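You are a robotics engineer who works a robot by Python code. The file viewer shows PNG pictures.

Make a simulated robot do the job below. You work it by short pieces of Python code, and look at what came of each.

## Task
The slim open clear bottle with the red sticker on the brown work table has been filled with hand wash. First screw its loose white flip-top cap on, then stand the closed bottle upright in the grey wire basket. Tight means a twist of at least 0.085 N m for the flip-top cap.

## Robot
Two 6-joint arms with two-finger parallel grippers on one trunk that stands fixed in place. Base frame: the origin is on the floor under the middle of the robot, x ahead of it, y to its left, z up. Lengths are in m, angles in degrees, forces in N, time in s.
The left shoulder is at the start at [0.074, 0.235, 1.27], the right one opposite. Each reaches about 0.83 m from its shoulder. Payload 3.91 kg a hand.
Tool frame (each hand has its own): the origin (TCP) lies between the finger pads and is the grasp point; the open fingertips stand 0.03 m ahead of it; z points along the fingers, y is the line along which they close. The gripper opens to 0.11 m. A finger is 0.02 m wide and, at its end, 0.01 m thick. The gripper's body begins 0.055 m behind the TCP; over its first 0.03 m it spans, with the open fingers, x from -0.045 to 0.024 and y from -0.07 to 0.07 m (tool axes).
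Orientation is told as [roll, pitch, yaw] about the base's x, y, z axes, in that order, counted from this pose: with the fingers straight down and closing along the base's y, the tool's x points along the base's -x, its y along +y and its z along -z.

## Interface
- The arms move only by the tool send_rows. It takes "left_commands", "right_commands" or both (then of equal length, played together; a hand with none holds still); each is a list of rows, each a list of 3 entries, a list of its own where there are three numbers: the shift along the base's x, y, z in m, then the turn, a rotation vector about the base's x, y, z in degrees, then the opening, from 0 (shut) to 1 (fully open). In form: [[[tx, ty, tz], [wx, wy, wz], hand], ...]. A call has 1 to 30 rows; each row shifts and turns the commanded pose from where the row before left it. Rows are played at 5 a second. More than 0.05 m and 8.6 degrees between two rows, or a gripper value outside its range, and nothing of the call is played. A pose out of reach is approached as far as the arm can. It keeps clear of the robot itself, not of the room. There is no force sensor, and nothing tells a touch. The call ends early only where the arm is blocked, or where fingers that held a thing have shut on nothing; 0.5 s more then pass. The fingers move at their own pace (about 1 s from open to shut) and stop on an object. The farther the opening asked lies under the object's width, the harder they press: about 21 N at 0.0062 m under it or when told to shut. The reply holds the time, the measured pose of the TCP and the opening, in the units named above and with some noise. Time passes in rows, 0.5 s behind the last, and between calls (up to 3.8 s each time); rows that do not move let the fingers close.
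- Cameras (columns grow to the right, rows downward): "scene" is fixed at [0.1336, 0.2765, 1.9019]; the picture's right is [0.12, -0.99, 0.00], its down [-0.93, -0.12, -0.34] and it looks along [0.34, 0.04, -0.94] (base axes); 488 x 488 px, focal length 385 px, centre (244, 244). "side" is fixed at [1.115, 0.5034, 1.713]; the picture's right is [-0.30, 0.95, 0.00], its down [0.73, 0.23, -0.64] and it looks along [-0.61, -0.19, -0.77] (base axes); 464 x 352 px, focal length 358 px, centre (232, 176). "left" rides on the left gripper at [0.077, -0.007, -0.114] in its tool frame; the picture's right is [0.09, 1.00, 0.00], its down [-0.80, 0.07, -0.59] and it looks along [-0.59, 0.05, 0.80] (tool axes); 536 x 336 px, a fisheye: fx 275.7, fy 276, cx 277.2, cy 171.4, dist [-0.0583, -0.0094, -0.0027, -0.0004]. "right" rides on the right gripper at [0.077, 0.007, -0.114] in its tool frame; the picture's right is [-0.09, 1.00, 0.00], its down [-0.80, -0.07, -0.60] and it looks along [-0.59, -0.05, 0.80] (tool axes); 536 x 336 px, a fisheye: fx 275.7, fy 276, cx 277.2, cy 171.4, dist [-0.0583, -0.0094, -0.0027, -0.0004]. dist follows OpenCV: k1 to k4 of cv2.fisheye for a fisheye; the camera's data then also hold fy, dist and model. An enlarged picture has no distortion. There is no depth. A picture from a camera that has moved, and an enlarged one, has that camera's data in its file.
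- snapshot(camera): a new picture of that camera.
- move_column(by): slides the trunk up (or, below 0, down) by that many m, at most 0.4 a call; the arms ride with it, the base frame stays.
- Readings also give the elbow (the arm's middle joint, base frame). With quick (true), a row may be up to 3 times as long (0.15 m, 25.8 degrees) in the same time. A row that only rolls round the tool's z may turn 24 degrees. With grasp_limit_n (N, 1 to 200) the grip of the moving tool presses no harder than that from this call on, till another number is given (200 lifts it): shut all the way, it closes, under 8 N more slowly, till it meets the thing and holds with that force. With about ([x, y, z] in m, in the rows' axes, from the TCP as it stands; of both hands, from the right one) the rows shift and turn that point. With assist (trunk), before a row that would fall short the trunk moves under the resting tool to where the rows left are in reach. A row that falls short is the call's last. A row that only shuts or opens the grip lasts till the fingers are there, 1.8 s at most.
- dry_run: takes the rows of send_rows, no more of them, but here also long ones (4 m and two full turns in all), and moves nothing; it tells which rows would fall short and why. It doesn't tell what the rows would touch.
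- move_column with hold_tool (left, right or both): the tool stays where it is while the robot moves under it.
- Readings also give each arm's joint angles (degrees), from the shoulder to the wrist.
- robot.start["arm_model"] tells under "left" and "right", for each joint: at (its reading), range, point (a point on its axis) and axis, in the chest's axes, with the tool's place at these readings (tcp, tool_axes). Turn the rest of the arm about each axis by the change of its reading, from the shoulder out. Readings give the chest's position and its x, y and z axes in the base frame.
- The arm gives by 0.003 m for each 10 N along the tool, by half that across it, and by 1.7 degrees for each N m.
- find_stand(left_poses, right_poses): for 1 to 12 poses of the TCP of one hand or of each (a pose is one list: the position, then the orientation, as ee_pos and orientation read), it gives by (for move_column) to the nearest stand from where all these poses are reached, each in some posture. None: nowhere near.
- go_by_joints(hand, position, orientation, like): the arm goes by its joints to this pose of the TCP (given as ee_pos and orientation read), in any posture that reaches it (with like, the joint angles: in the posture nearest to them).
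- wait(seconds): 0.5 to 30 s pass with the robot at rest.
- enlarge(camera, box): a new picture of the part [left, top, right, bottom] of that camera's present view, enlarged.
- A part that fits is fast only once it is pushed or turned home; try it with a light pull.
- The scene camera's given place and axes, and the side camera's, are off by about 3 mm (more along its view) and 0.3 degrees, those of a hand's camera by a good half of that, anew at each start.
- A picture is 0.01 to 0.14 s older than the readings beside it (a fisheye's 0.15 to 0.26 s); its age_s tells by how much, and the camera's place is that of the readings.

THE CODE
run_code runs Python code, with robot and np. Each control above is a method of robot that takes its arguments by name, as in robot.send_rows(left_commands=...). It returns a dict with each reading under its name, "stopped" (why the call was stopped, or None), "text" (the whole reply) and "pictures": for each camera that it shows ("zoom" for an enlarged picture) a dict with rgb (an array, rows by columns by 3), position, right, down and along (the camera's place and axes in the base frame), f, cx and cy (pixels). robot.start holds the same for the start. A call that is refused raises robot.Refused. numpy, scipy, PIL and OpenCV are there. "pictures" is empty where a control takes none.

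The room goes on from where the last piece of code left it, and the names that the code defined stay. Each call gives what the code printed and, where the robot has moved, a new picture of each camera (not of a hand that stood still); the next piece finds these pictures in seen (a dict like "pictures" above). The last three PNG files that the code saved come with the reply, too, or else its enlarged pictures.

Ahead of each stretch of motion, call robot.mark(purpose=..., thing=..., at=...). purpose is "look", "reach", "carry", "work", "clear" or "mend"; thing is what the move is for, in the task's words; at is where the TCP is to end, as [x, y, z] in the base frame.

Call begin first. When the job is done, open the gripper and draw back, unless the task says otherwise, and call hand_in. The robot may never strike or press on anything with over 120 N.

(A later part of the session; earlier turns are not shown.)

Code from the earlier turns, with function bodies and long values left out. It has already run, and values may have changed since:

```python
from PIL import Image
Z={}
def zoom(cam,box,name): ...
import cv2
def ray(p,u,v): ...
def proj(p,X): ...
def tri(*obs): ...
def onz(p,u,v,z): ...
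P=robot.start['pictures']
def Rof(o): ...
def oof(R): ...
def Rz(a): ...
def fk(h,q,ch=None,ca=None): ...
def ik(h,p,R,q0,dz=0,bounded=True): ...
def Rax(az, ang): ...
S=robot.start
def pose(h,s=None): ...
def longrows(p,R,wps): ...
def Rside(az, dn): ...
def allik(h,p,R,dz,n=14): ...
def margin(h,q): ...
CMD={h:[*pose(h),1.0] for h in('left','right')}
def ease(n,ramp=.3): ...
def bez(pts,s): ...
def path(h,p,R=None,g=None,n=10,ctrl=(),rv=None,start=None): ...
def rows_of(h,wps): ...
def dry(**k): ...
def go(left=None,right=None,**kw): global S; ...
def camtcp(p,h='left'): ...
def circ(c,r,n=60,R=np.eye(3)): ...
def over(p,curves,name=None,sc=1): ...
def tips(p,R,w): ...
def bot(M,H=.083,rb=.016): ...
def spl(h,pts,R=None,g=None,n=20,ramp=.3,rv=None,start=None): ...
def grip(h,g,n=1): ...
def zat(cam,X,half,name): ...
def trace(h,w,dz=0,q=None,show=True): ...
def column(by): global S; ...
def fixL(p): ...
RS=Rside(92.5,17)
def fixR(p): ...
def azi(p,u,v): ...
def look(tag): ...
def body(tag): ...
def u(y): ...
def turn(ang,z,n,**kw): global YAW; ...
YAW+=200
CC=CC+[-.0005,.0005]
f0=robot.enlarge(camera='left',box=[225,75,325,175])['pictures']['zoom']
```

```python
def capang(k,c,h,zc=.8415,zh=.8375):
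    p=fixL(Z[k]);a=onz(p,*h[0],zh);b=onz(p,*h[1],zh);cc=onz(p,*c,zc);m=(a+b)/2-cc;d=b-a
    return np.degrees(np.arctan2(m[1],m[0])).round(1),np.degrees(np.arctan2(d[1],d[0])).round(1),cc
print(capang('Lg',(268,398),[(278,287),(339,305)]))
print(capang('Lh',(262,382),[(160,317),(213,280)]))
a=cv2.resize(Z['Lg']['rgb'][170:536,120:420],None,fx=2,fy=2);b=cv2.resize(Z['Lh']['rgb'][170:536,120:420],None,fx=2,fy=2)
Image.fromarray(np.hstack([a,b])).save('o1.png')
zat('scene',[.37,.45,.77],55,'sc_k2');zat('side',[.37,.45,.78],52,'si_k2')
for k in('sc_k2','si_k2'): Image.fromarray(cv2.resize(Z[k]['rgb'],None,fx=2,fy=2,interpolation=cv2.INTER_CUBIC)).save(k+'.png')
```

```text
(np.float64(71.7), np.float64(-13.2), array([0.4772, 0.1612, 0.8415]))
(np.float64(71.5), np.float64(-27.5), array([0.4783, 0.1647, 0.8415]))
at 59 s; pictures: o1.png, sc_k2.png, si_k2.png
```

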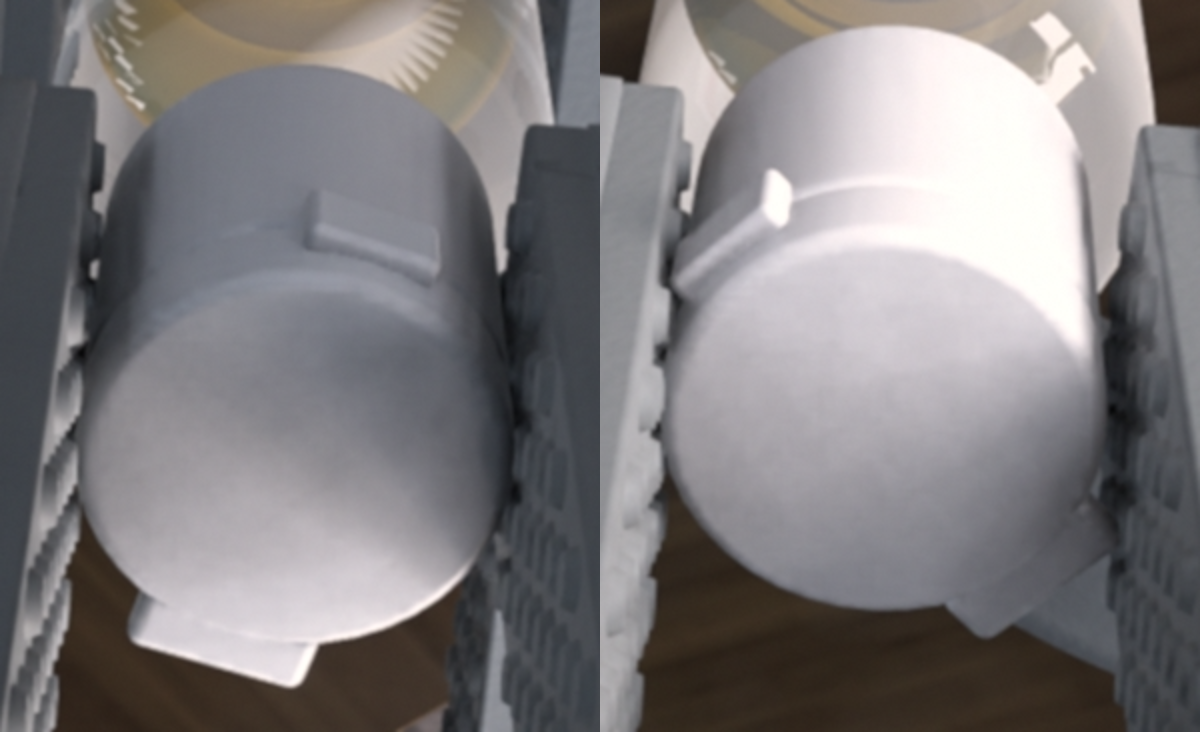

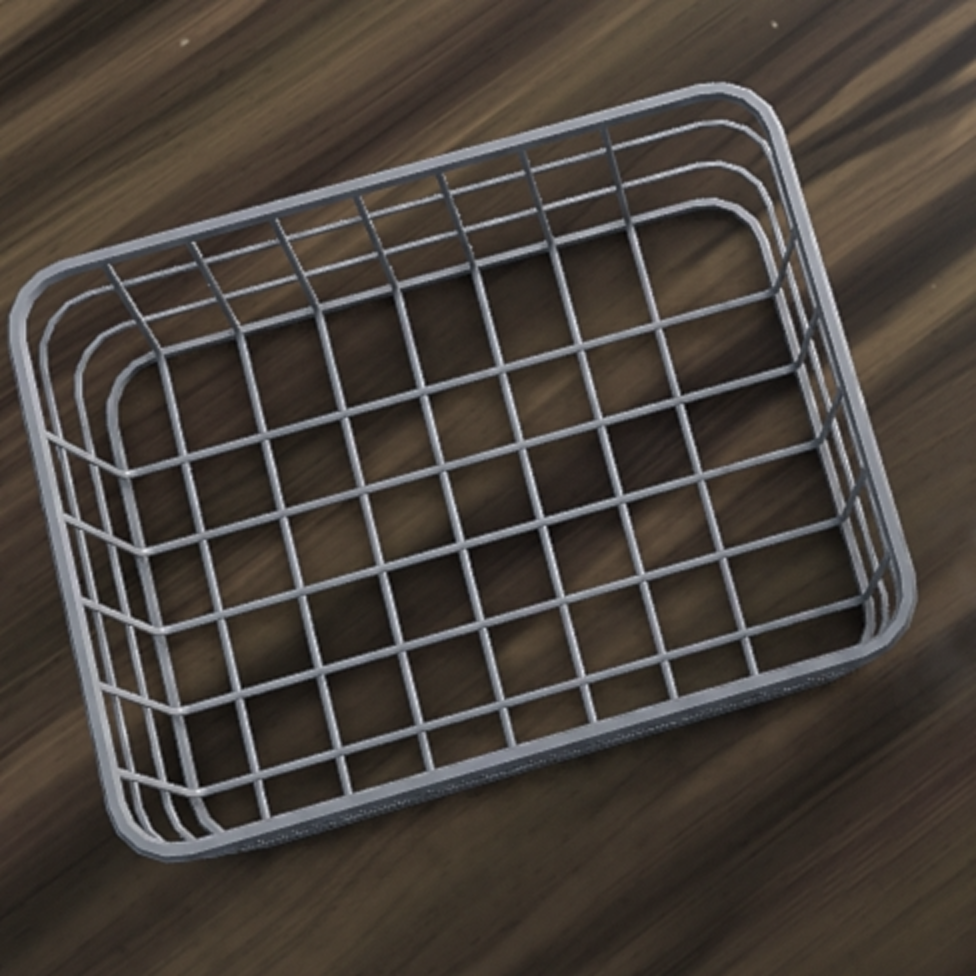

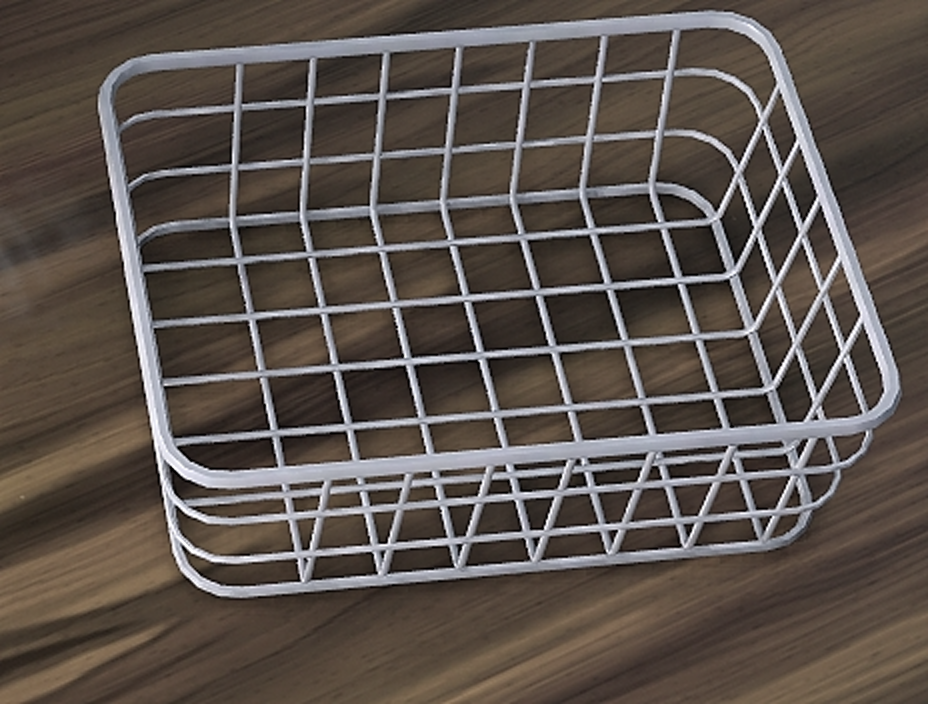

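```python
robot.mark(purpose='reach',thing='closed bottle',at=[*map(float,CC),.8488])
p0=CMD['left'][0].copy();p1=np.r_[CC,.8488]
w=[(p0,CMD['left'][1],.33)]+[(p0+(p1-p0)*s,Rof([0,0,YAW+48*s]),.33) for s in ease(4,.2)];w+=[(w[-1][0],w[-1][1],0.)]
go(left=w,grasp_limit_n=14);YAW+=48
look('i')
bias=np.array([.0045,.0025,.003])
XS={}
for nm,a,b in(('r3c4',(464,547),(482,355)),('r4c4',(443,467),(497,413)),('r3c3',(543,522),(407,362)),('r4c3',(522,443),(420,420))):
    X,e=tri((Z['sc_k2'],a[0]/2,a[1]/2),(Z['si_k2'],b[0]/2,b[1]/2));XS[nm]=X-bias;print(nm,X-bias,e)
```

```text
t: 61.6
left_ee_pos: [0.4768, 0.1609, 0.8502]
left_orientation: [-0.1, -0.1, -112.0]
left_width: 0.023
left_joint angles: [15.4, -8.1, 0.0, 91.6, -7.7, -106.5, -108.3]
left_elbow: [0.1862, 0.1811, 0.9778]
right_ee_pos: [0.4784, 0.1446, 0.7988]
right_orientation: [-0.1, 72.9, -87.7]
right_width: 0.0299
right_joint angles: [31.3, -15.1, 0.0, 26.7, 71.9, -64.7, 62.2]
right_elbow: [0.2646, -0.1312, 1.0252]
left joints allow a turn about the tool's z of: [60.0, -280.0]
trunk travel left (down, up): [-0.804, 0.136]
chest position: [0.0047, 0.0016, 1.3084]
chest axes: [[1.0, 0.0, -0.0037], [0.0, 1.0, -0.0006], [0.0037, 0.0006, 1.0]]
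stopped None
left cmd [0.4776 0.1651 0.8488] [   0.    0. -112.]
L [0.4768 0.1624 0.8493] [  -0.15     -0.0912 -111.9929]
R [0.4765 0.1441 0.7981] [ -0.0153  72.852  -87.6522]
r3c4 [0.3471 0.4536 0.7546] [0.0005 0.0005]
r4c4 [0.3732 0.4649 0.7559] [0.0007 0.0007]
r3c3 [0.3589 0.4278 0.7548] [0.0011 0.0011]
r4c3 [0.3849 0.4389 0.756 ] [0.0014 0.0014]
at 62 s; pictures: scene, left, side, Si.png, o1.png
```

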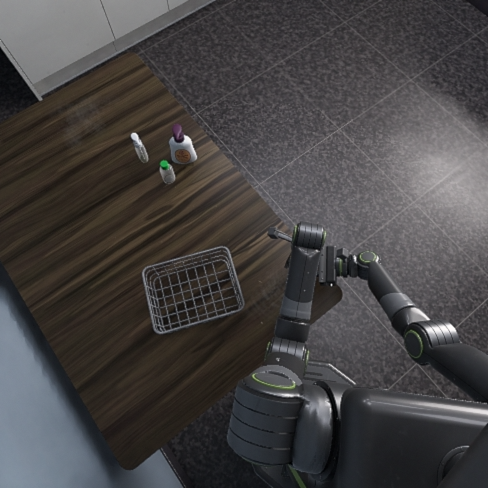

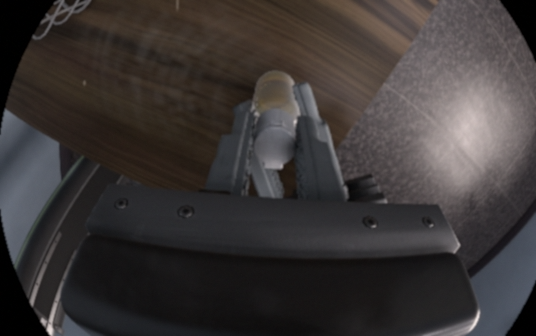

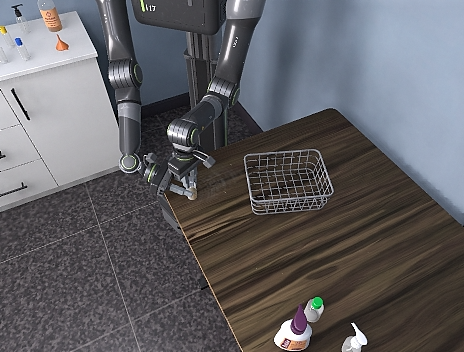

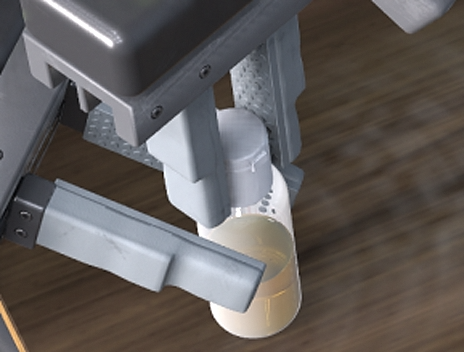

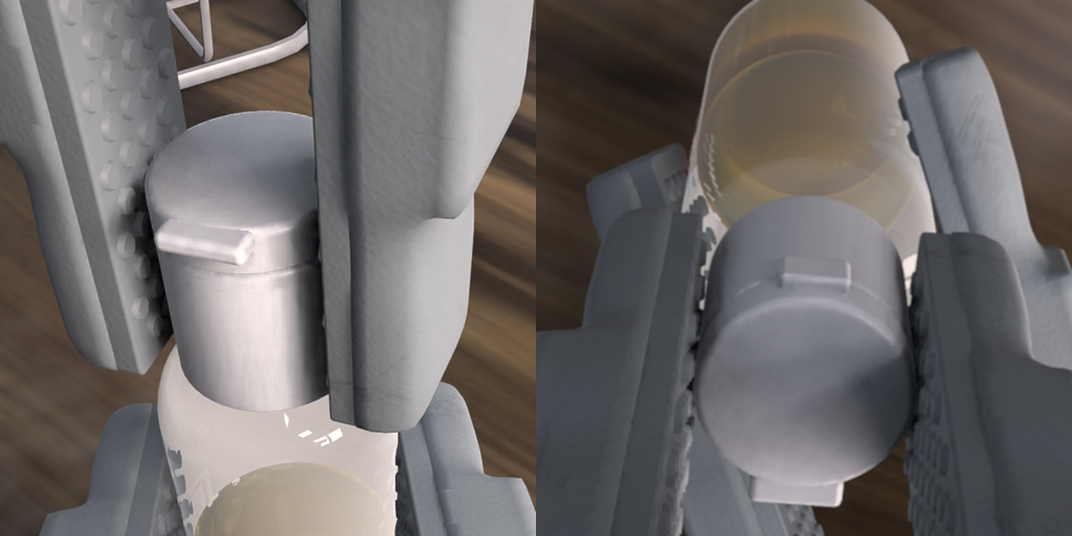

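```python
T=XS['r4c4'][:2]+[.001,.003]
pts=[[.481,.172,.872],[.515,.26,.912],[.545,.37,.95],[.51,.455,.975],[.43,.475,.975],[T[0]+.006,T[1],.945],[*T,.885]]
n=24
wl=spl('left',pts,Rof([0,0,-112]),n=n)
q=trace('left',wl,.04)
pr0=CMD['right'][0]
Rr=Rside(92.5,30)
wr=path('right',[.52,-.04,.87],Rr,.7,n=12,ctrl=[pr0-RS[:,2]*.07+[.003,0,0]],start=[pr0,RS,.6]);wr+=[wr[-1]]*(n-12)
dry(left=wl,right=wr)
```

```text
1 [0.4779 0.1657 0.8519] [   0.    0. -112.] [  16.   -7.    0.   91.   -7. -106. -108.] 0.0 [0.19 0.19 0.98]
2 [0.479  0.1677 0.8611] [   0.    0. -112.] [  17.   -7.    0.   92.   -6. -108. -108.] 0.0 [0.2  0.19 0.98]
3 [0.4819 0.1739 0.8746] [   0.    0. -112.] [  17.   -6.    0.   93.   -5. -110. -108.] 0.0 [0.2  0.2  0.98]
4 [0.4883 0.1889 0.8863] [   0.    0. -112.] [  19.   -3.    0.   94.   -2. -112. -107.] 0.0 [0.21 0.21 0.98]
5 [0.4968 0.2099 0.8954] [   0.    0. -112.] [  20.    1.    0.   94.    2. -114. -107.] 0.0 [0.22 0.24 0.99]
6 [0.5061 0.2344 0.9033] [   0.    0. -112.] [  22.    5.    0.   93.    7. -114. -106.] 0.0 [0.23 0.26 0.99]
7 [0.5152 0.2605 0.9122] [   0.    0. -112.] [  23.   10.    0.   92.   11. -114. -106.] 0.0 [0.24 0.29 1.  ]
8 [0.5244 0.2866 0.9221] [   0.    0. -112.] [  25.   14.    0.   90.   16. -114. -105.] 0.0 [0.25 0.31 1.01]
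9 [0.5337 0.3129 0.9313] [   0.    0. -112.] [  26.   19.    0.   88.   20. -114. -106.] 0.0 [0.26 0.34 1.02]
10 [0.5413 0.3398 0.9403] [   0.    0. -112.] [  28.   23.    0.   86.   23. -113. -107.] 0.0 [0.27 0.36 1.04]
11 [0.545  0.3675 0.9492] [   0.    0. -112.] [  28.   27.    0.   84.   27. -112. -108.] 0.0 [0.27 0.38 1.05]
12 [0.5416 0.3951 0.9582] [   0.    0. -112.] [  28.   31.    0.   83.   31. -111. -108.] 0.0 [0.27 0.4  1.06]
13 [0.5327 0.4217 0.9668] [   0.    0. -112.] [  27.   35.    0.   84.   35. -111. -109.] 0.0 [0.26 0.43 1.07]
14 [0.5186 0.4464 0.9738] [   0.    0. -112.] [  25.   39.    0.   85.   39. -110. -109.] 0.0 [0.24 0.45 1.08]
15 [0.4947 0.4625 0.975 ] [   0.    0. -112.] [  21.   43.    0.   88.   44. -109. -108.] 0.0 [0.22 0.47 1.08]
16 [0.4664 0.4706 0.975 ] [   0.    0. -112.] [  16.   47.    0.   93.   48. -108. -105.] 0.0 [0.19 0.49 1.09]
17 [0.4374 0.4747 0.975 ] [   0.    0. -112.] [  11.   51.    0.   99.   53. -106. -102.] 0.0 [0.16 0.51 1.1 ]
18 [0.4093 0.473  0.9698] [   0.    0. -112.] [   5.   54.    0.  103.   56. -103. -100.] 0.0 [0.13 0.52 1.11]
19 [0.3868 0.4689 0.955 ] [   0.    0. -112.] [   1.   54.    0.  106.   56. -100.  -98.] 0.0 [0.1  0.52 1.11]
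20 [0.3777 0.4679 0.933 ] [   0.    0. -112.] [  -2.   52.    0.  106.   53.  -98. -100.] 0.0 [0.09 0.51 1.09]
21 [0.3753 0.4679 0.9128] [   0.    0. -112.] [  -3.   50.    0.  104.   50.  -97. -102.] 0.0 [0.09 0.5  1.08]
22 [0.3744 0.4679 0.8976] [   0.    0. -112.] [  -3.   48.    0.  102.   48.  -95. -104.] 0.0 [0.09 0.5  1.07]
23 [0.3742 0.4679 0.8882] [   0.    0. -112.] [  -3.   47.    0.  101.   47.  -95. -105.] 0.0 [0.08 0.49 1.07]
24 [0.3742 0.4679 0.885 ] [   0.    0. -112.] [  -3.   46.    0.  101.   46.  -95. -105.] 0.0 [0.08 0.49 1.07]
left_commands max step 0.0294 0.0
right_commands max step 0.0216 1.38
right hand would fall short: row 2, 3, 4, 5, 6, 7, 8, 9, 10, 11 (row 2: the arm would meet the robot's body; short by 0.011 m and 1.0 degrees; another posture of the arm reaches the last pose; with assist the robot looks for a place from which the rows are in reach)
at 62 s; pictures: scene, side
```

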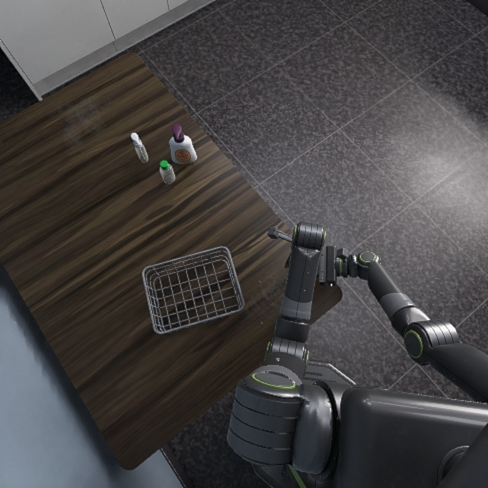

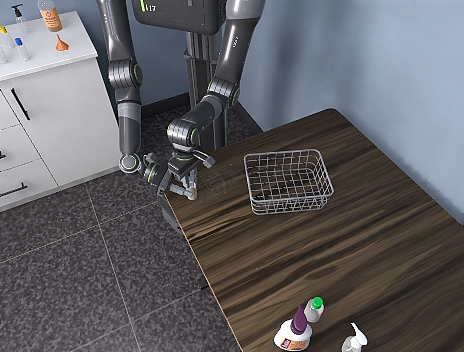

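```python
wr=path('right',[.535,.0,.85],RS,.6,n=11,ctrl=[pr0-RS[:,2]*.07+[.006,0,0]],start=[pr0,RS,.6]);wr+=[wr[-1]]*(n-11)
if dry(left=wl,right=wr).startswith('every'):
    robot.mark(purpose='clear',thing='closed bottle',at=[*map(float,pr0)])
    go(right=grip('right',.6))
    assert S['right_width']>.055
    robot.mark(purpose='carry',thing='closed bottle',at=[*map(float,T),.885])
    go(left=wl,right=wr)
    p=zoom('left',[215,30,335,180],'l_k1');pp,RR=camtcp(p);print(pp,oof(RR))
    zat('side',[*T,.80],35,'si_k3');zat('scene',[*T,.79],35,'sc_k3')
```

```text
left_commands max step 0.0294 0.0
right_commands max step 0.0192 0.0
every row is in reach
t: 62.5
left_ee_pos: [0.477, 0.1617, 0.8504]
left_orientation: [-0.2, -0.1, -112.0]
left_width: 0.023
left_joint angles: [15.5, -8.1, 0.0, 91.6, -7.7, -106.5, -108.3]
left_elbow: [0.1901, 0.1802, 0.9783]
right_ee_pos: [0.4768, 0.1441, 0.7965]
right_orientation: [-0.3, 72.7, -87.9]
right_width: 0.066
right_joint angles: [31.4, -15.0, 0.0, 26.4, 72.0, -64.6, 62.0]
right_elbow: [0.2646, -0.1312, 1.0252]
right joints allow a turn about the tool's z of: [110.0, -230.0]
trunk travel left (down, up): [-0.804, 0.136]
chest position: [0.0047, 0.0016, 1.3084]
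chest axes: [[1.0, 0.0, -0.0037], [0.0, 1.0, -0.0006], [0.0037, 0.0006, 1.0]]
stopped None
right cmd [0.4791 0.1455 0.7973] [  0.   73.  -87.5]
t: 68.0
left_ee_pos: [0.3749, 0.4643, 0.8871]
left_orientation: [-0.2, -0.1, -112.0]
left_width: 0.023
left_joint angles: [-3.4, 46.4, 0.0, 102.3, 46.4, -95.2, -103.9]
left_elbow: [0.0805, 0.4911, 1.0626]
right_ee_pos: [0.5329, -0.0005, 0.8505]
right_orientation: [-0.3, 72.7, -87.9]
right_width: 0.066
right_joint angles: [28.4, -1.0, 0.0, 46.4, 75.5, -81.1, 75.7]
right_elbow: [0.2678, -0.2162, 1.0097]
left joints allow a turn about the tool's z of: [60.0, -270.0]
right joints allow a turn about the tool's z of: [90.0, -240.0]
trunk travel left (down, up): [-0.804, 0.136]
chest position: [0.0035, 0.0019, 1.3083]
chest axes: [[1.0, 0.0, -0.0033], [0.0, 1.0, -0.0017], [0.0033, 0.0017, 1.0]]
stopped None
left cmd [0.3742 0.4679 0.885 ] [   0.    0. -112.]
right cmd [0.535 0.    0.85 ] [  0.   73.  -87.5]
l_k1 (536, 536, 3) {'position': array([0.3974, 0.5384, 1.0004]), 'right': array([ 0.9566, -0.2911, -0.0038]), 'down': array([-0.2318, -0.7694,  0.5952]), 'along': array([-0.1762, -0.5685, -0.8036]), 'f': 864.3, 'cx': 276.3, 'cy': 508.2, 'age_s': 0.236}
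[0.3746 0.4644 0.8865] [  -0.2107   -0.0811 -111.9752]
at 68 s; pictures: scene, right, left, side, l_k1.png, si_k3.png, sc_k3.png
```

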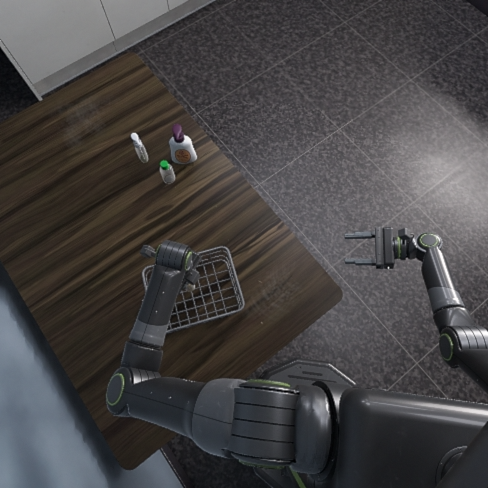

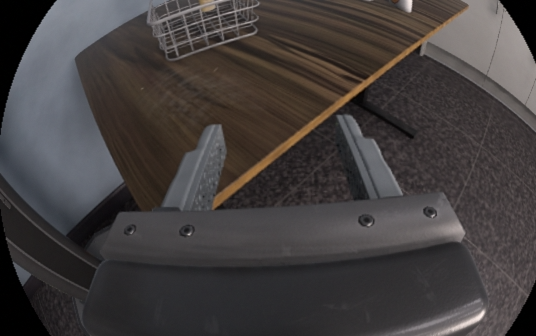

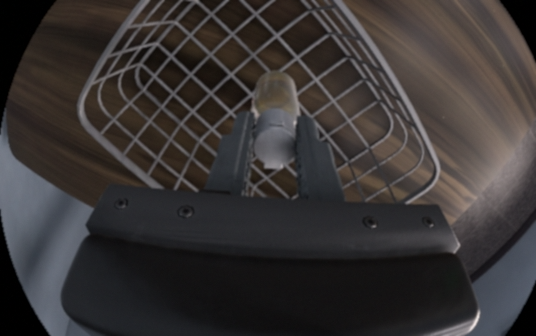

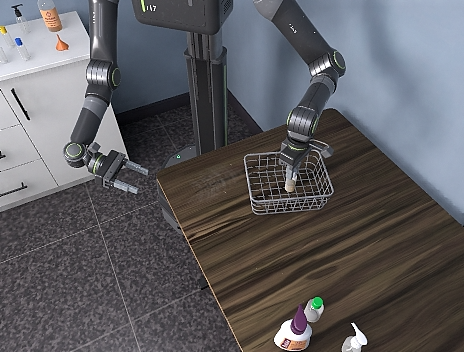

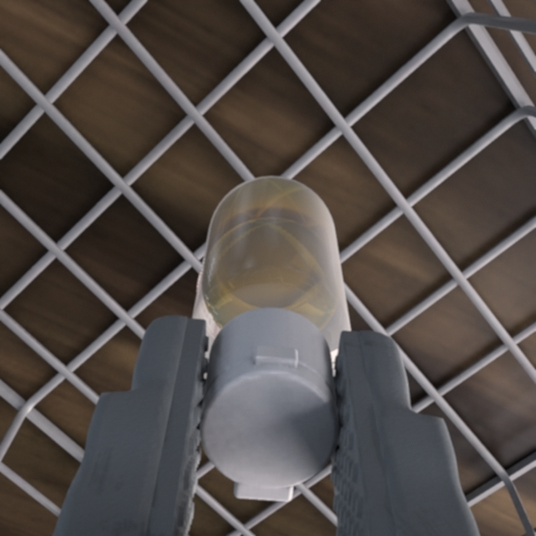

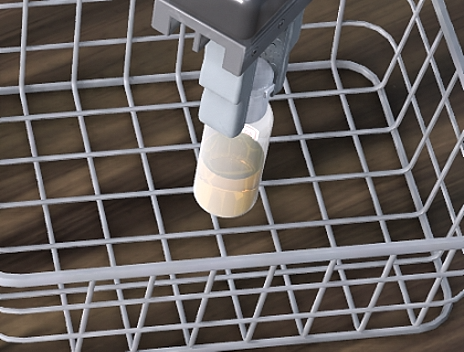

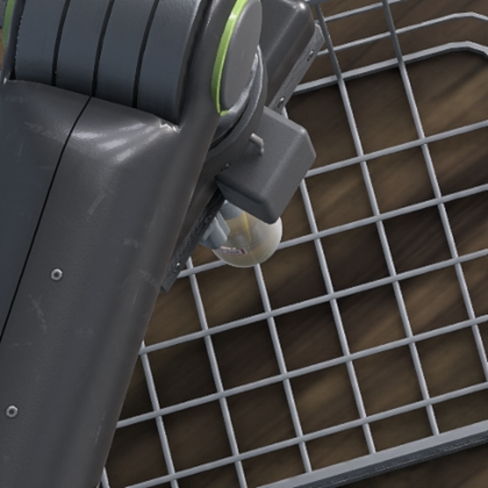

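```python
p=fixL(Z['l_k1']);pp,RR=camtcp(Z['l_k1'])
a,b,c=[onz(p,*uv,.7555) for uv in((195,115),(343,127),(274,38))]
X=a+b-c;print('crossing',X,proj(p,X),np.linalg.norm(a-c),np.linalg.norm(b-c))
base=pp+RR@[0,0,.0988];print('base',base)
over(p,[circ(base,.016),circ(X,.002),circ(pp+RR@[0,0,.0095],.0114)],'o1',2)
zoom('left',[225,75,325,175],'l_k2');Image.fromarray(np.hstack([Z['Li']['rgb'],Z['l_k2']['rgb']])).save('o2.png')
zoom('right',[170,0,250,50],'r_k');
```

```text
crossing [0.3731 0.4677 0.7555] [[264.9875 195.9973]] 0.027672357741276205 0.027921959369343663
base [0.3742 0.4644 0.7877]
l_k2 (536, 536, 3) {'position': array([0.3974, 0.5384, 1.0004]), 'right': array([ 0.9566, -0.2911, -0.0038]), 'down': array([-0.2318, -0.7694,  0.5952]), 'along': array([-0.1762, -0.5685, -0.8036]), 'f': 1386.3, 'cx': 280.0, 'cy': 516.9, 'age_s': 0.236}
r_k (536, 536, 3) {'position': array([ 0.5428, -0.0867,  0.9585]), 'right': array([ 0.9963,  0.0154, -0.0849]), 'down': array([-0.0378, -0.8068, -0.5897]), 'along': array([-0.0776,  0.5907, -0.8032]), 'f': 1346.8, 'cx': 680.9, 'cy': 1134.6, 'age_s': 0.18}
at 68 s; pictures: l_k2.png, o2.png, r_k.png
```

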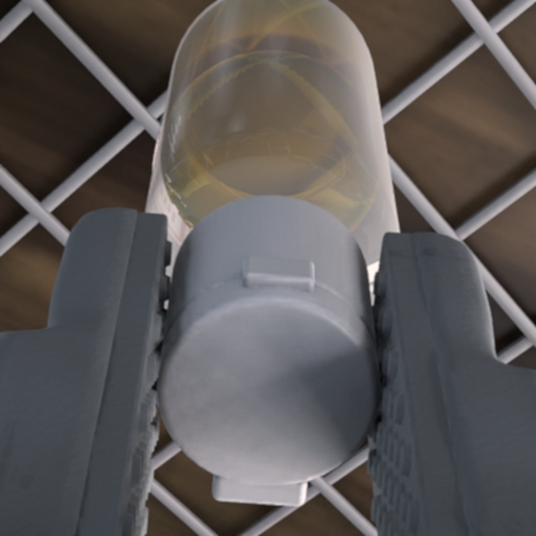

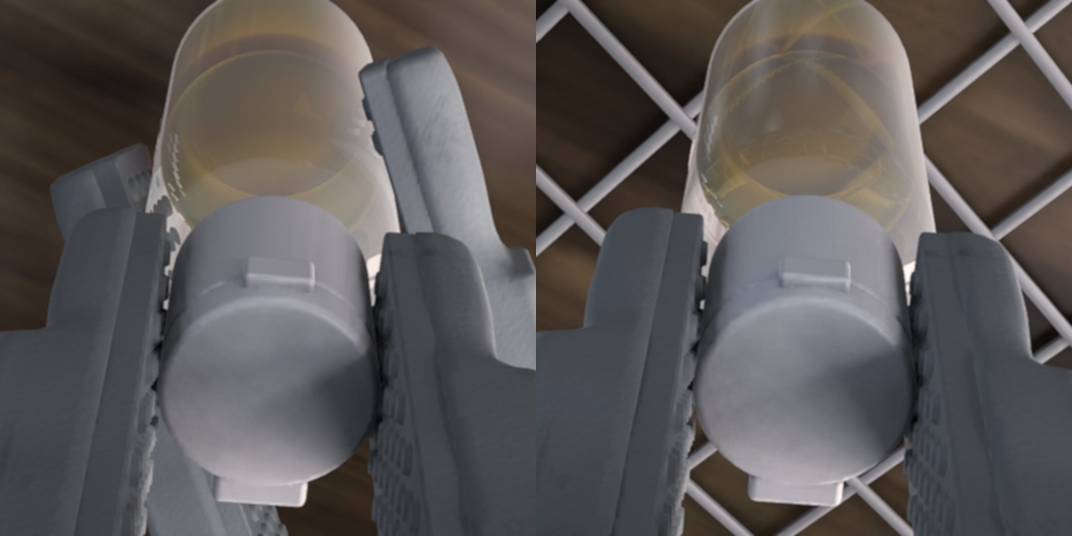

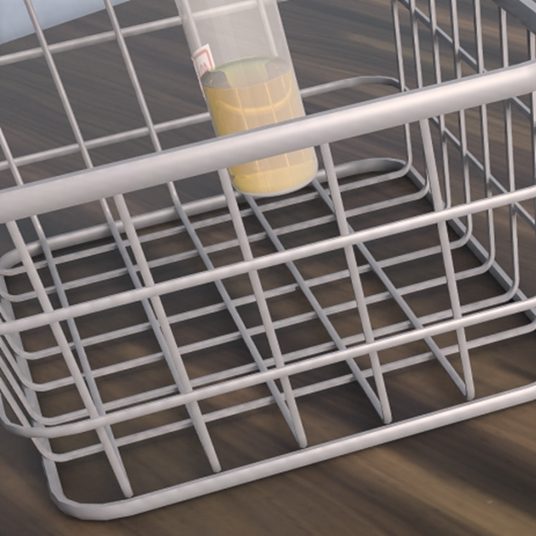

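View /workdir/runs/start0/o1.png

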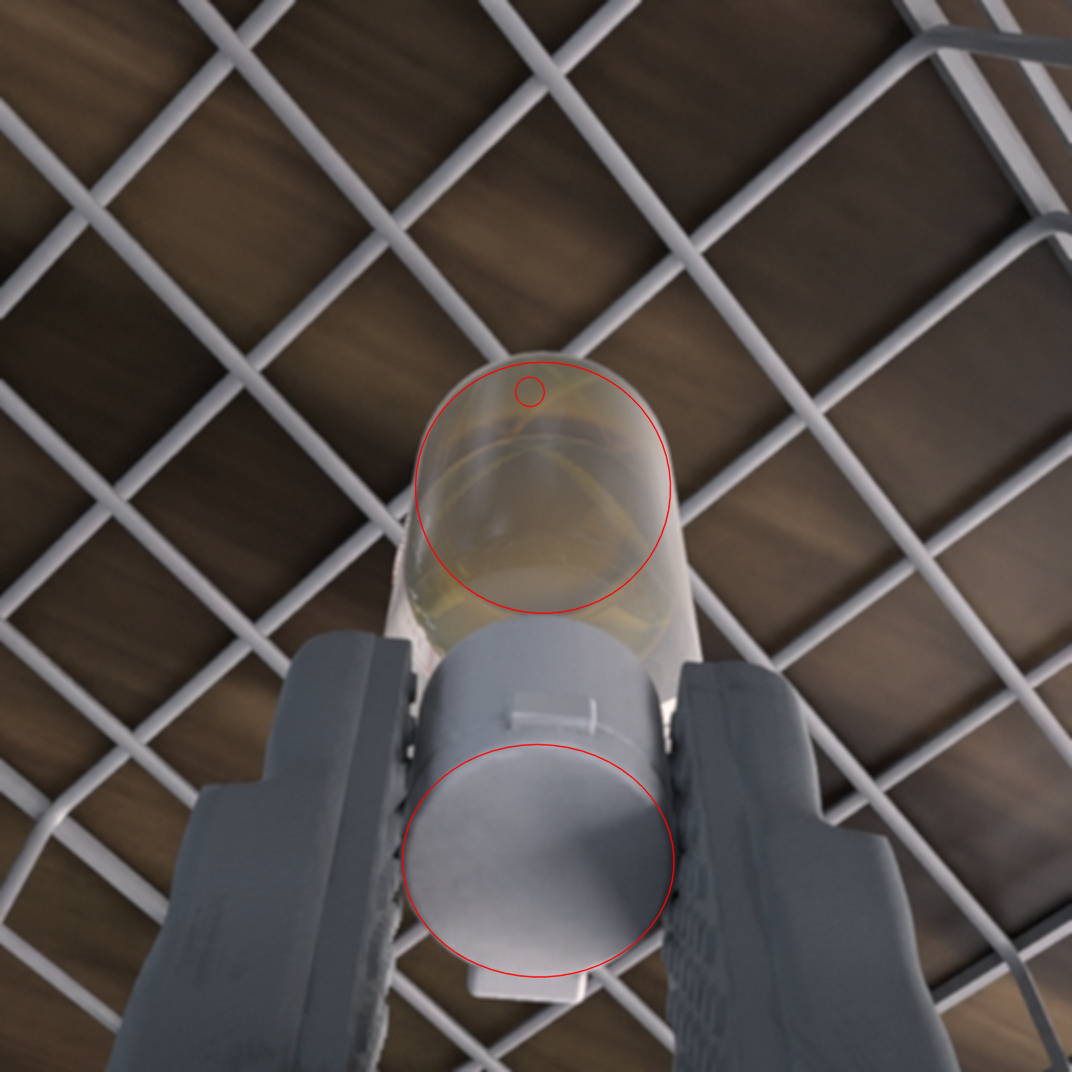

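```python
T2=CMD['left'][0][:2]+[-.0014,.0018]
tgt=[*map(float,T2),.8533]
robot.mark(purpose='carry',thing='closed bottle',at=tgt)
go(left=path('left',tgt,n=7,ctrl=[[*T2,.875]]))
p=zoom('left',[215,30,335,180],'l_k3');pp,RR=camtcp(p);print(pp,oof(RR))
zoom('right',[190,0,235,40],'r_k2');zat('side',[*T,.78],25,'si_k4');
```

```text
t: 69.7
left_ee_pos: [0.3712, 0.4664, 0.8545]
left_orientation: [-0.2, -0.2, -111.9]
left_width: 0.023
left_joint angles: [-3.9, 42.9, 0.0, 97.8, 42.8, -92.0, -107.6]
left_elbow: [0.0774, 0.4744, 1.0514]
right_ee_pos: [0.5332, -0.0009, 0.8503]
right_orientation: [-0.3, 72.7, -87.9]
right_width: 0.066
right_joint angles: [28.6, -0.9, 0.0, 46.0, 75.6, -81.0, 75.4]
right_elbow: [0.2678, -0.2162, 1.0097]
left joints allow a turn about the tool's z of: [60.0, -280.0]
trunk travel left (down, up): [-0.804, 0.136]
chest position: [0.0035, 0.0017, 1.3083]
chest axes: [[1.0, 0.0, -0.0033], [0.0, 1.0, -0.0015], [0.0033, 0.0015, 1.0]]
stopped None
left cmd [0.3728 0.4697 0.8533] [   0.    0. -112.]
l_k3 (536, 536, 3) {'position': array([0.3954, 0.5404, 0.9673]), 'right': array([ 0.9571, -0.2899, -0.004 ]), 'down': array([-0.2306, -0.7695,  0.5956]), 'along': array([-0.1757, -0.5691, -0.8032]), 'f': 864.3, 'cx': 276.3, 'cy': 508.2, 'age_s': 0.225}
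[0.3727 0.4663 0.8534] [  -0.2188   -0.112  -111.8999]
r_k2 (536, 536, 3) {'position': array([ 0.5436, -0.0866,  0.9578]), 'right': array([ 0.9964,  0.0148, -0.0835]), 'down': array([-0.0373, -0.8077, -0.5884]), 'along': array([-0.0761,  0.5894, -0.8042]), 'f': 1999.5, 'cx': 837.3, 'cy': 1580.5, 'age_s': 0.168}
at 70 s; pictures: scene, left, side, l_k3.png, r_k2.png, si_k4.png
```

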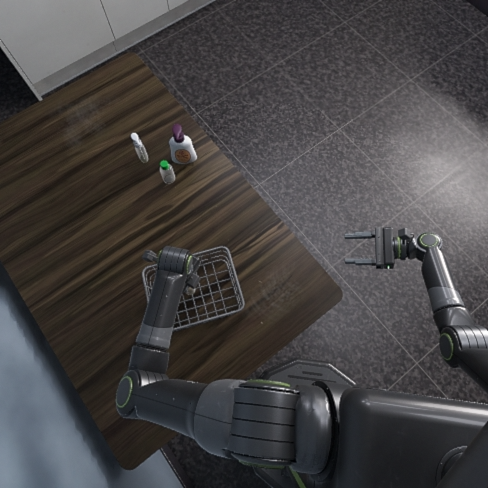

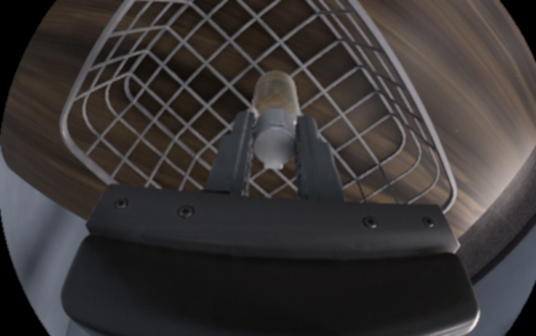

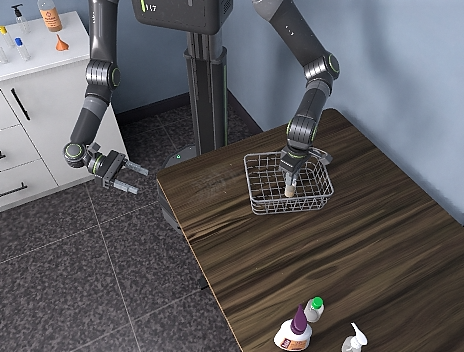

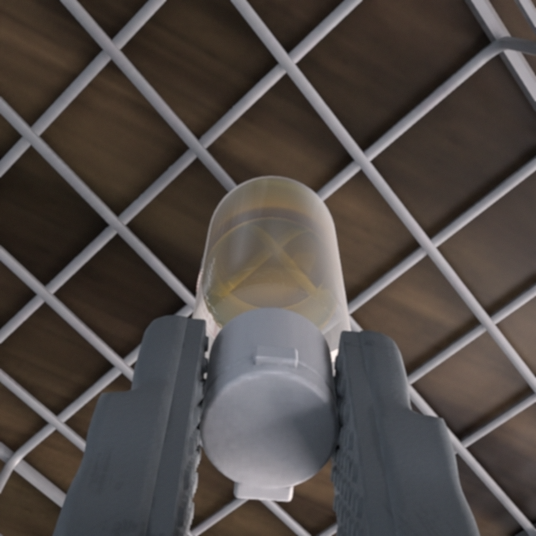

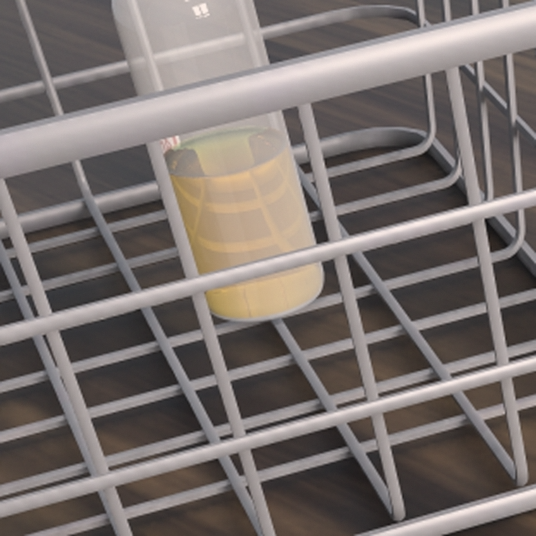

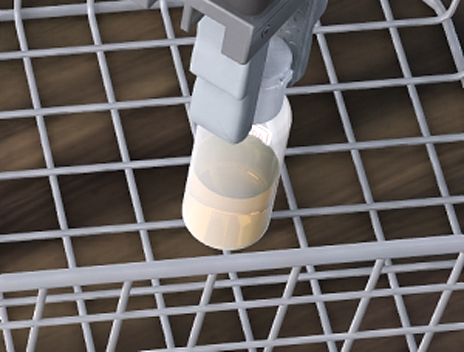

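```python
zoom('left',[290,45,335,90],'l_w');zoom('right',[198,16,228,40],'r_w')
p1=fixL(Z['l_k1']);p3=fixL(Z['l_k3'])
for a,b in(((195,115),(198,149)),((343,127),(362,160)),((274,38),(287,61)),((124,185),(118,225)),((405,206),(428,247))):
    print(tri((p1,*a),(p3,*b)))
for z in(.752,.754,.756):
    q=[onz(p3,*uv,z) for uv in((287,61),(362,160),(428,247),(489,324),(198,149),(118,225),(45,294))]
    print(z,np.linalg.norm(q[0]-q[3])/3,np.linalg.norm(q[0]-q[6])/3)
zat('side',[.33,.41,.755],12,'si_w5');
```

```text
l_w (536, 536, 3) {'position': array([0.3954, 0.5404, 0.9673]), 'right': array([ 0.9571, -0.2899, -0.004 ]), 'down': array([-0.2306, -0.7695,  0.5956]), 'along': array([-0.1757, -0.5691, -0.8032]), 'f': 1999.5, 'cx': -14.1, 'cy': 1084.2, 'age_s': 0.225}
r_w (536, 536, 3) {'position': array([ 0.5436, -0.0866,  0.9578]), 'right': array([ 0.9964,  0.0148, -0.0835]), 'down': array([-0.0373, -0.8077, -0.5884]), 'along': array([-0.0761,  0.5894, -0.8042]), 'f': 1999.5, 'cx': 812.1, 'cy': 1476.4, 'age_s': 0.168}
(array([0.3587, 0.4891, 0.733 ]), array([0.0004, 0.0004]))
(array([0.3988, 0.4727, 0.7285]), array([0.0004, 0.0004]))
(array([0.386 , 0.5003, 0.7234]), array([0.0006, 0.0006]))
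(array([0.3304, 0.4761, 0.73  ]), array([0.0003, 0.0003]))
(array([0.4112, 0.4452, 0.7302]), array([0.0002, 0.0002]))
0.752 0.02794503935042997 0.028007035898324203
0.754 0.027686442515972534 0.02774786536236532
0.756 0.027427845681515087 0.02748869482640646
at 70 s; pictures: l_w.png, r_w.png, si_w5.png
```

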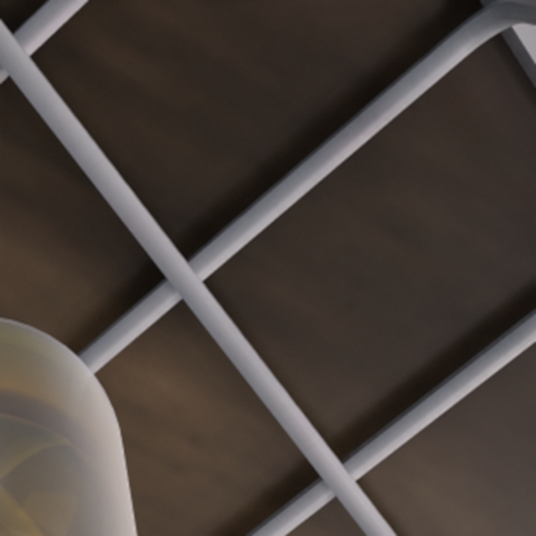

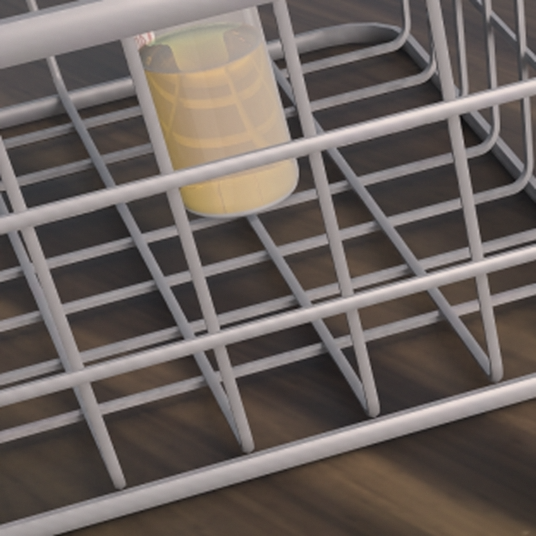

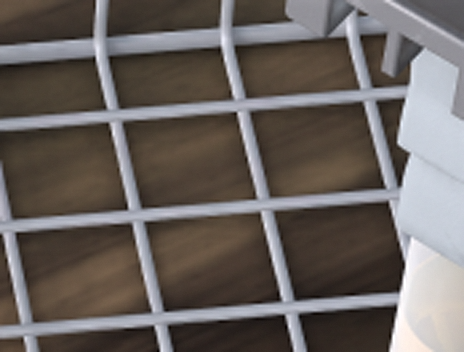

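```python
tgt=[*map(float,T2),.852]
robot.mark(purpose='carry',thing='closed bottle',at=tgt)
go(left=path('left',tgt,n=2))
a=robot.enlarge(camera='left',box=[215,30,335,180])['pictures']['zoom'];print(camtcp(a)[0])
robot.mark(purpose='clear',thing='closed bottle',at=tgt)
go(left=grip('left',.32))
b=robot.enlarge(camera='left',box=[215,30,335,180])['pictures']['zoom'];print(camtcp(b)[0])
Image.fromarray(np.hstack([a['rgb'],b['rgb']])).save('o1.png')
zoom('right',[190,0,235,40],'r_k3');zat('side',[*T,.78],25,'si_k5');
```

```text
t: 70.2
left_ee_pos: [0.3721, 0.4667, 0.8555]
left_orientation: [-0.2, -0.1, -112.0]
left_width: 0.023
left_joint angles: [-3.7, 42.8, 0.0, 97.7, 42.7, -92.1, -107.7]
left_elbow: [0.0781, 0.4713, 1.0509]
right_ee_pos: [0.5331, -0.0008, 0.8503]
right_orientation: [-0.3, 72.7, -87.9]
right_width: 0.066
right_joint angles: [28.6, -0.9, 0.0, 46.0, 75.6, -81.0, 75.4]
right_elbow: [0.2678, -0.2162, 1.0097]
left joints allow a turn about the tool's z of: [60.0, -280.0]
trunk travel left (down, up): [-0.804, 0.136]
chest position: [0.0034, 0.0017, 1.3083]
chest axes: [[1.0, 0.0, -0.0032], [0.0, 1.0, -0.0016], [0.0032, 0.0016, 1.0]]
stopped None
left cmd [0.3728 0.4697 0.852 ] [   0.    0. -112.]
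[0.3733 0.4662 0.8541]
t: 71.0
left_ee_pos: [0.3724, 0.4653, 0.8536]
left_orientation: [0.0, -0.1, -112.0]
left_width: 0.0358
left_joint angles: [-3.8, 42.7, 0.0, 97.7, 42.5, -91.8, -107.7]
left_elbow: [0.0773, 0.4722, 1.0478]
right_ee_pos: [0.5333, -0.0007, 0.8505]
right_orientation: [-0.3, 72.8, -87.8]
right_width: 0.066
right_joint angles: [28.6, -0.9, 0.0, 46.0, 75.6, -81.0, 75.4]
right_elbow: [0.2678, -0.2162, 1.0097]
left joints allow a turn about the tool's z of: [60.0, -280.0]
trunk travel left (down, up): [-0.804, 0.136]
chest position: [0.0035, 0.0018, 1.3083]
chest axes: [[1.0, 0.0, -0.0033], [0.0, 1.0, -0.0016], [0.0033, 0.0016, 1.0]]
stopped None
left cmd [0.3728 0.4697 0.852 ] [   0.    0. -112.]
[0.3726 0.4649 0.8541]
r_k3 (536, 536, 3) {'position': array([ 0.5437, -0.0865,  0.9579]), 'right': array([ 0.9964,  0.0148, -0.0833]), 'down': array([-0.0372, -0.8077, -0.5884]), 'along': array([-0.076 ,  0.5894, -0.8042]), 'f': 1999.5, 'cx': 837.3, 'cy': 1580.5, 'age_s': 0.189}
at 71 s; pictures: scene, left, side, o1.png, r_k3.png, si_k5.png
```

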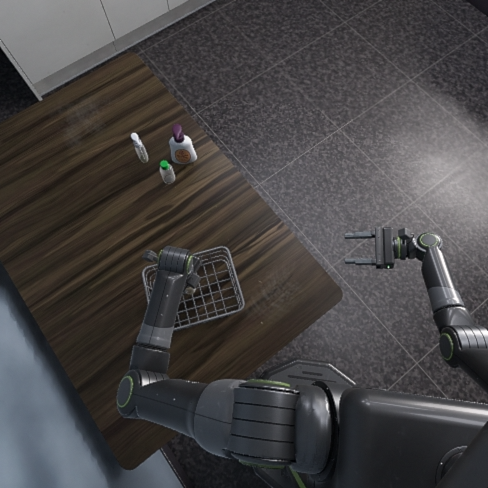

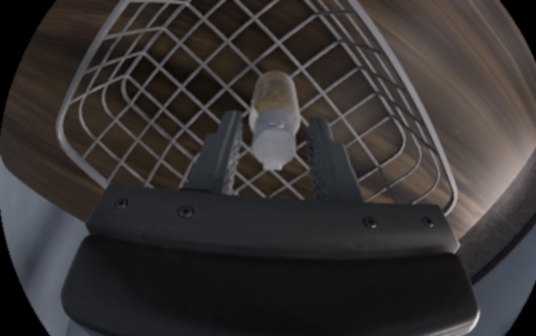

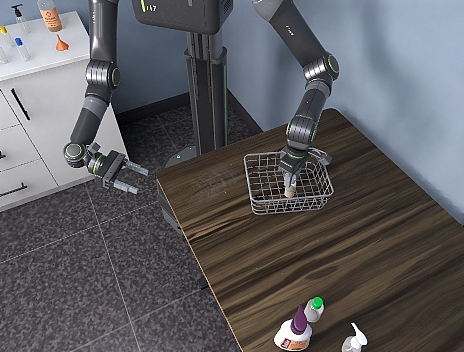

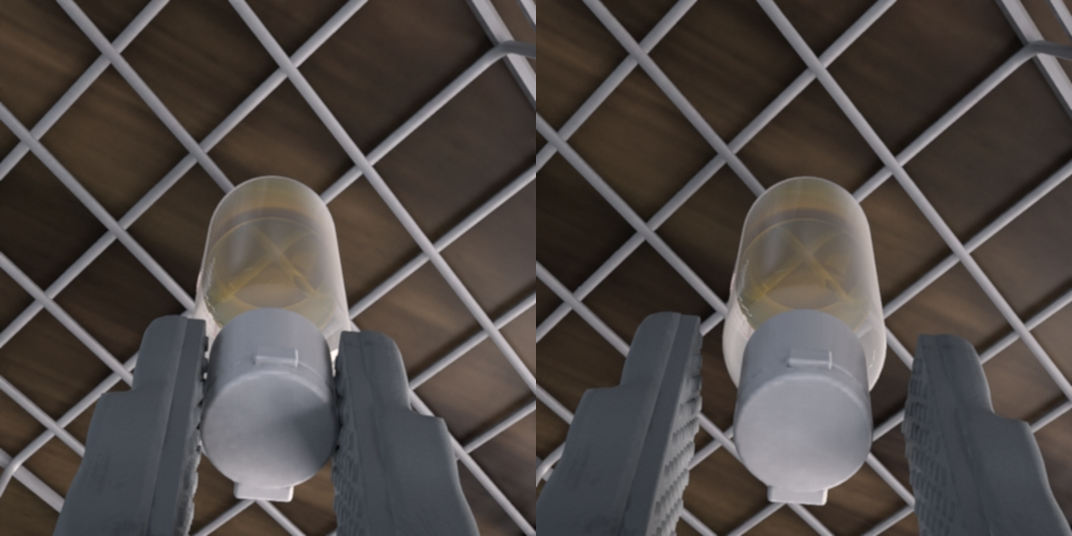

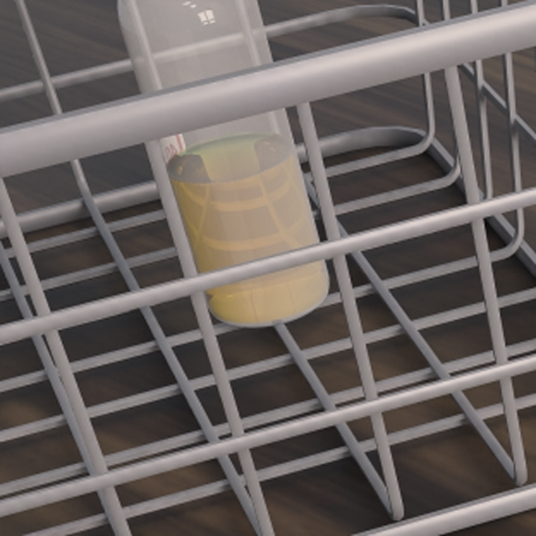

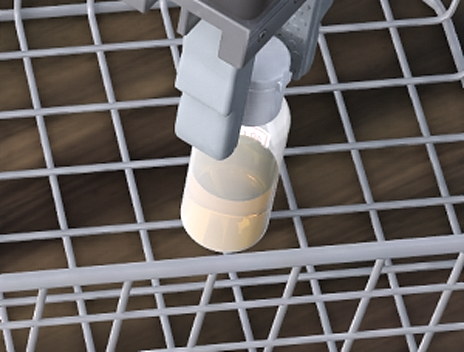

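```python
tgt=[.39,.53,1.0]
w=path('left',tgt,None,1.0,n=9,ctrl=[[*T2,.97]])
if dry(left=w).startswith('every'):
    robot.mark(purpose='clear',thing='closed bottle',at=tgt)
    go(left=w)
    zat('side',[*T,.79],45,'si_end');zoom('scene',[110,110,350,350],'sc_end')
    e=robot.snapshot(camera='scene')['pictures']['scene']['rgb']
    Image.fromarray(np.hstack([P['scene']['rgb'],e])).save('o1.png')
```

```text
left_commands max step 0.0239 0.0
every row is in reach
t: 73.3
left_ee_pos: [0.3905, 0.5257, 1.0032]
left_orientation: [-0.1, 0.0, -112.0]
left_width: 0.11
left_joint angles: [-0.2, 68.7, 0.0, 102.0, 68.8, -94.1, -100.9]
left_elbow: [0.0989, 0.5596, 1.1758]
right_ee_pos: [0.5332, -0.0008, 0.8503]
right_orientation: [-0.3, 72.8, -88.0]
right_width: 0.066
right_joint angles: [28.5, -0.9, 0.0, 46.1, 75.6, -81.1, 75.4]
right_elbow: [0.2678, -0.2162, 1.0097]
left joints allow a turn about the tool's z of: [70.0, -270.0]
trunk travel left (down, up): [-0.804, 0.136]
chest position: [0.0037, 0.0023, 1.3083]
chest axes: [[1.0, 0.0, -0.0034], [0.0, 1.0, -0.002], [0.0034, 0.002, 1.0]]
stopped None
left cmd [0.39 0.53 1.  ] [   0.    0. -112.]
sc_end (488, 488, 3) {'position': array([0.1336, 0.2765, 1.9019]), 'right': array([ 0.1233, -0.9924,  0.    ]), 'down': array([-0.9333, -0.116 , -0.3398]), 'along': array([ 0.3372,  0.0419, -0.9405]), 'f': 782.8, 'cx': 272.5, 'cy': 272.5, 'age_s': 0.029}
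at 73 s; pictures: scene, left, side, si_end.png, sc_end.png, o1.png
```

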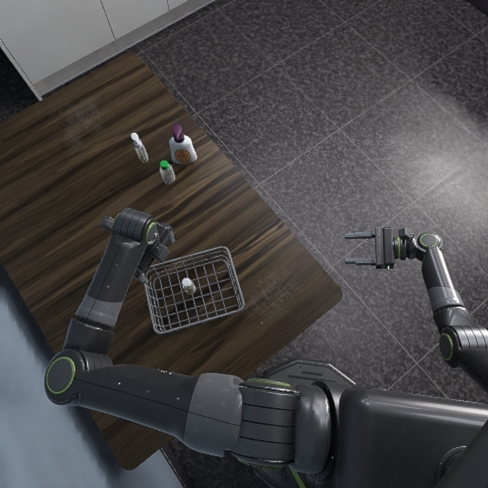

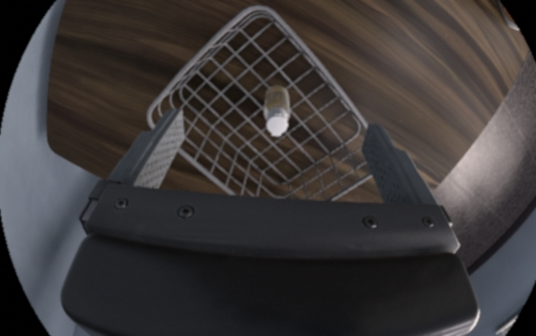

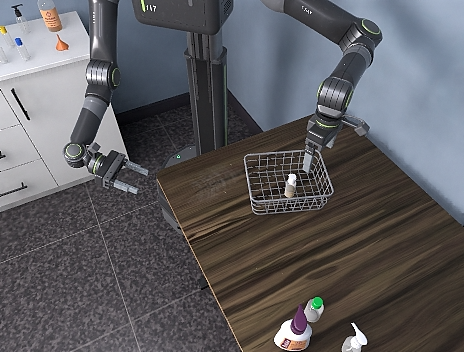

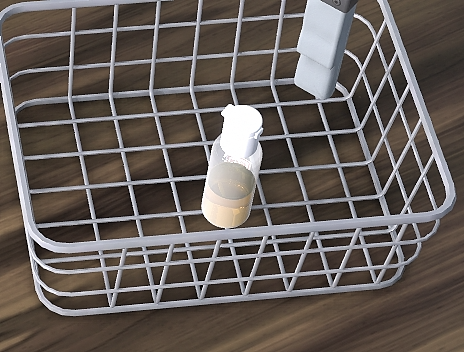

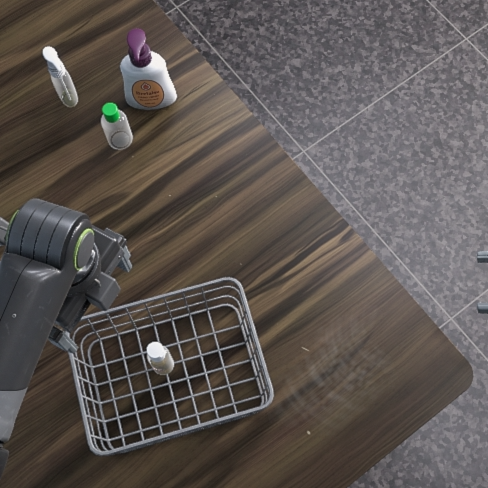

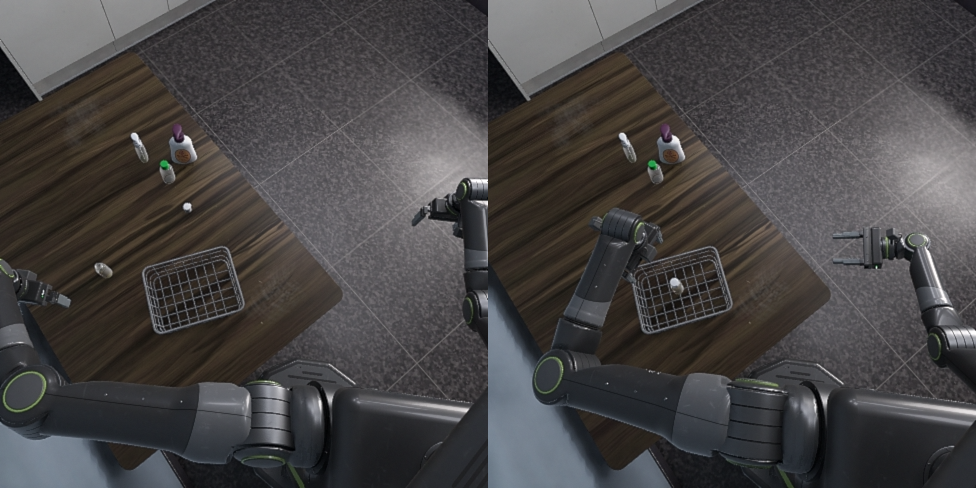

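Request:
hand_in()

```text
Handed in.
```

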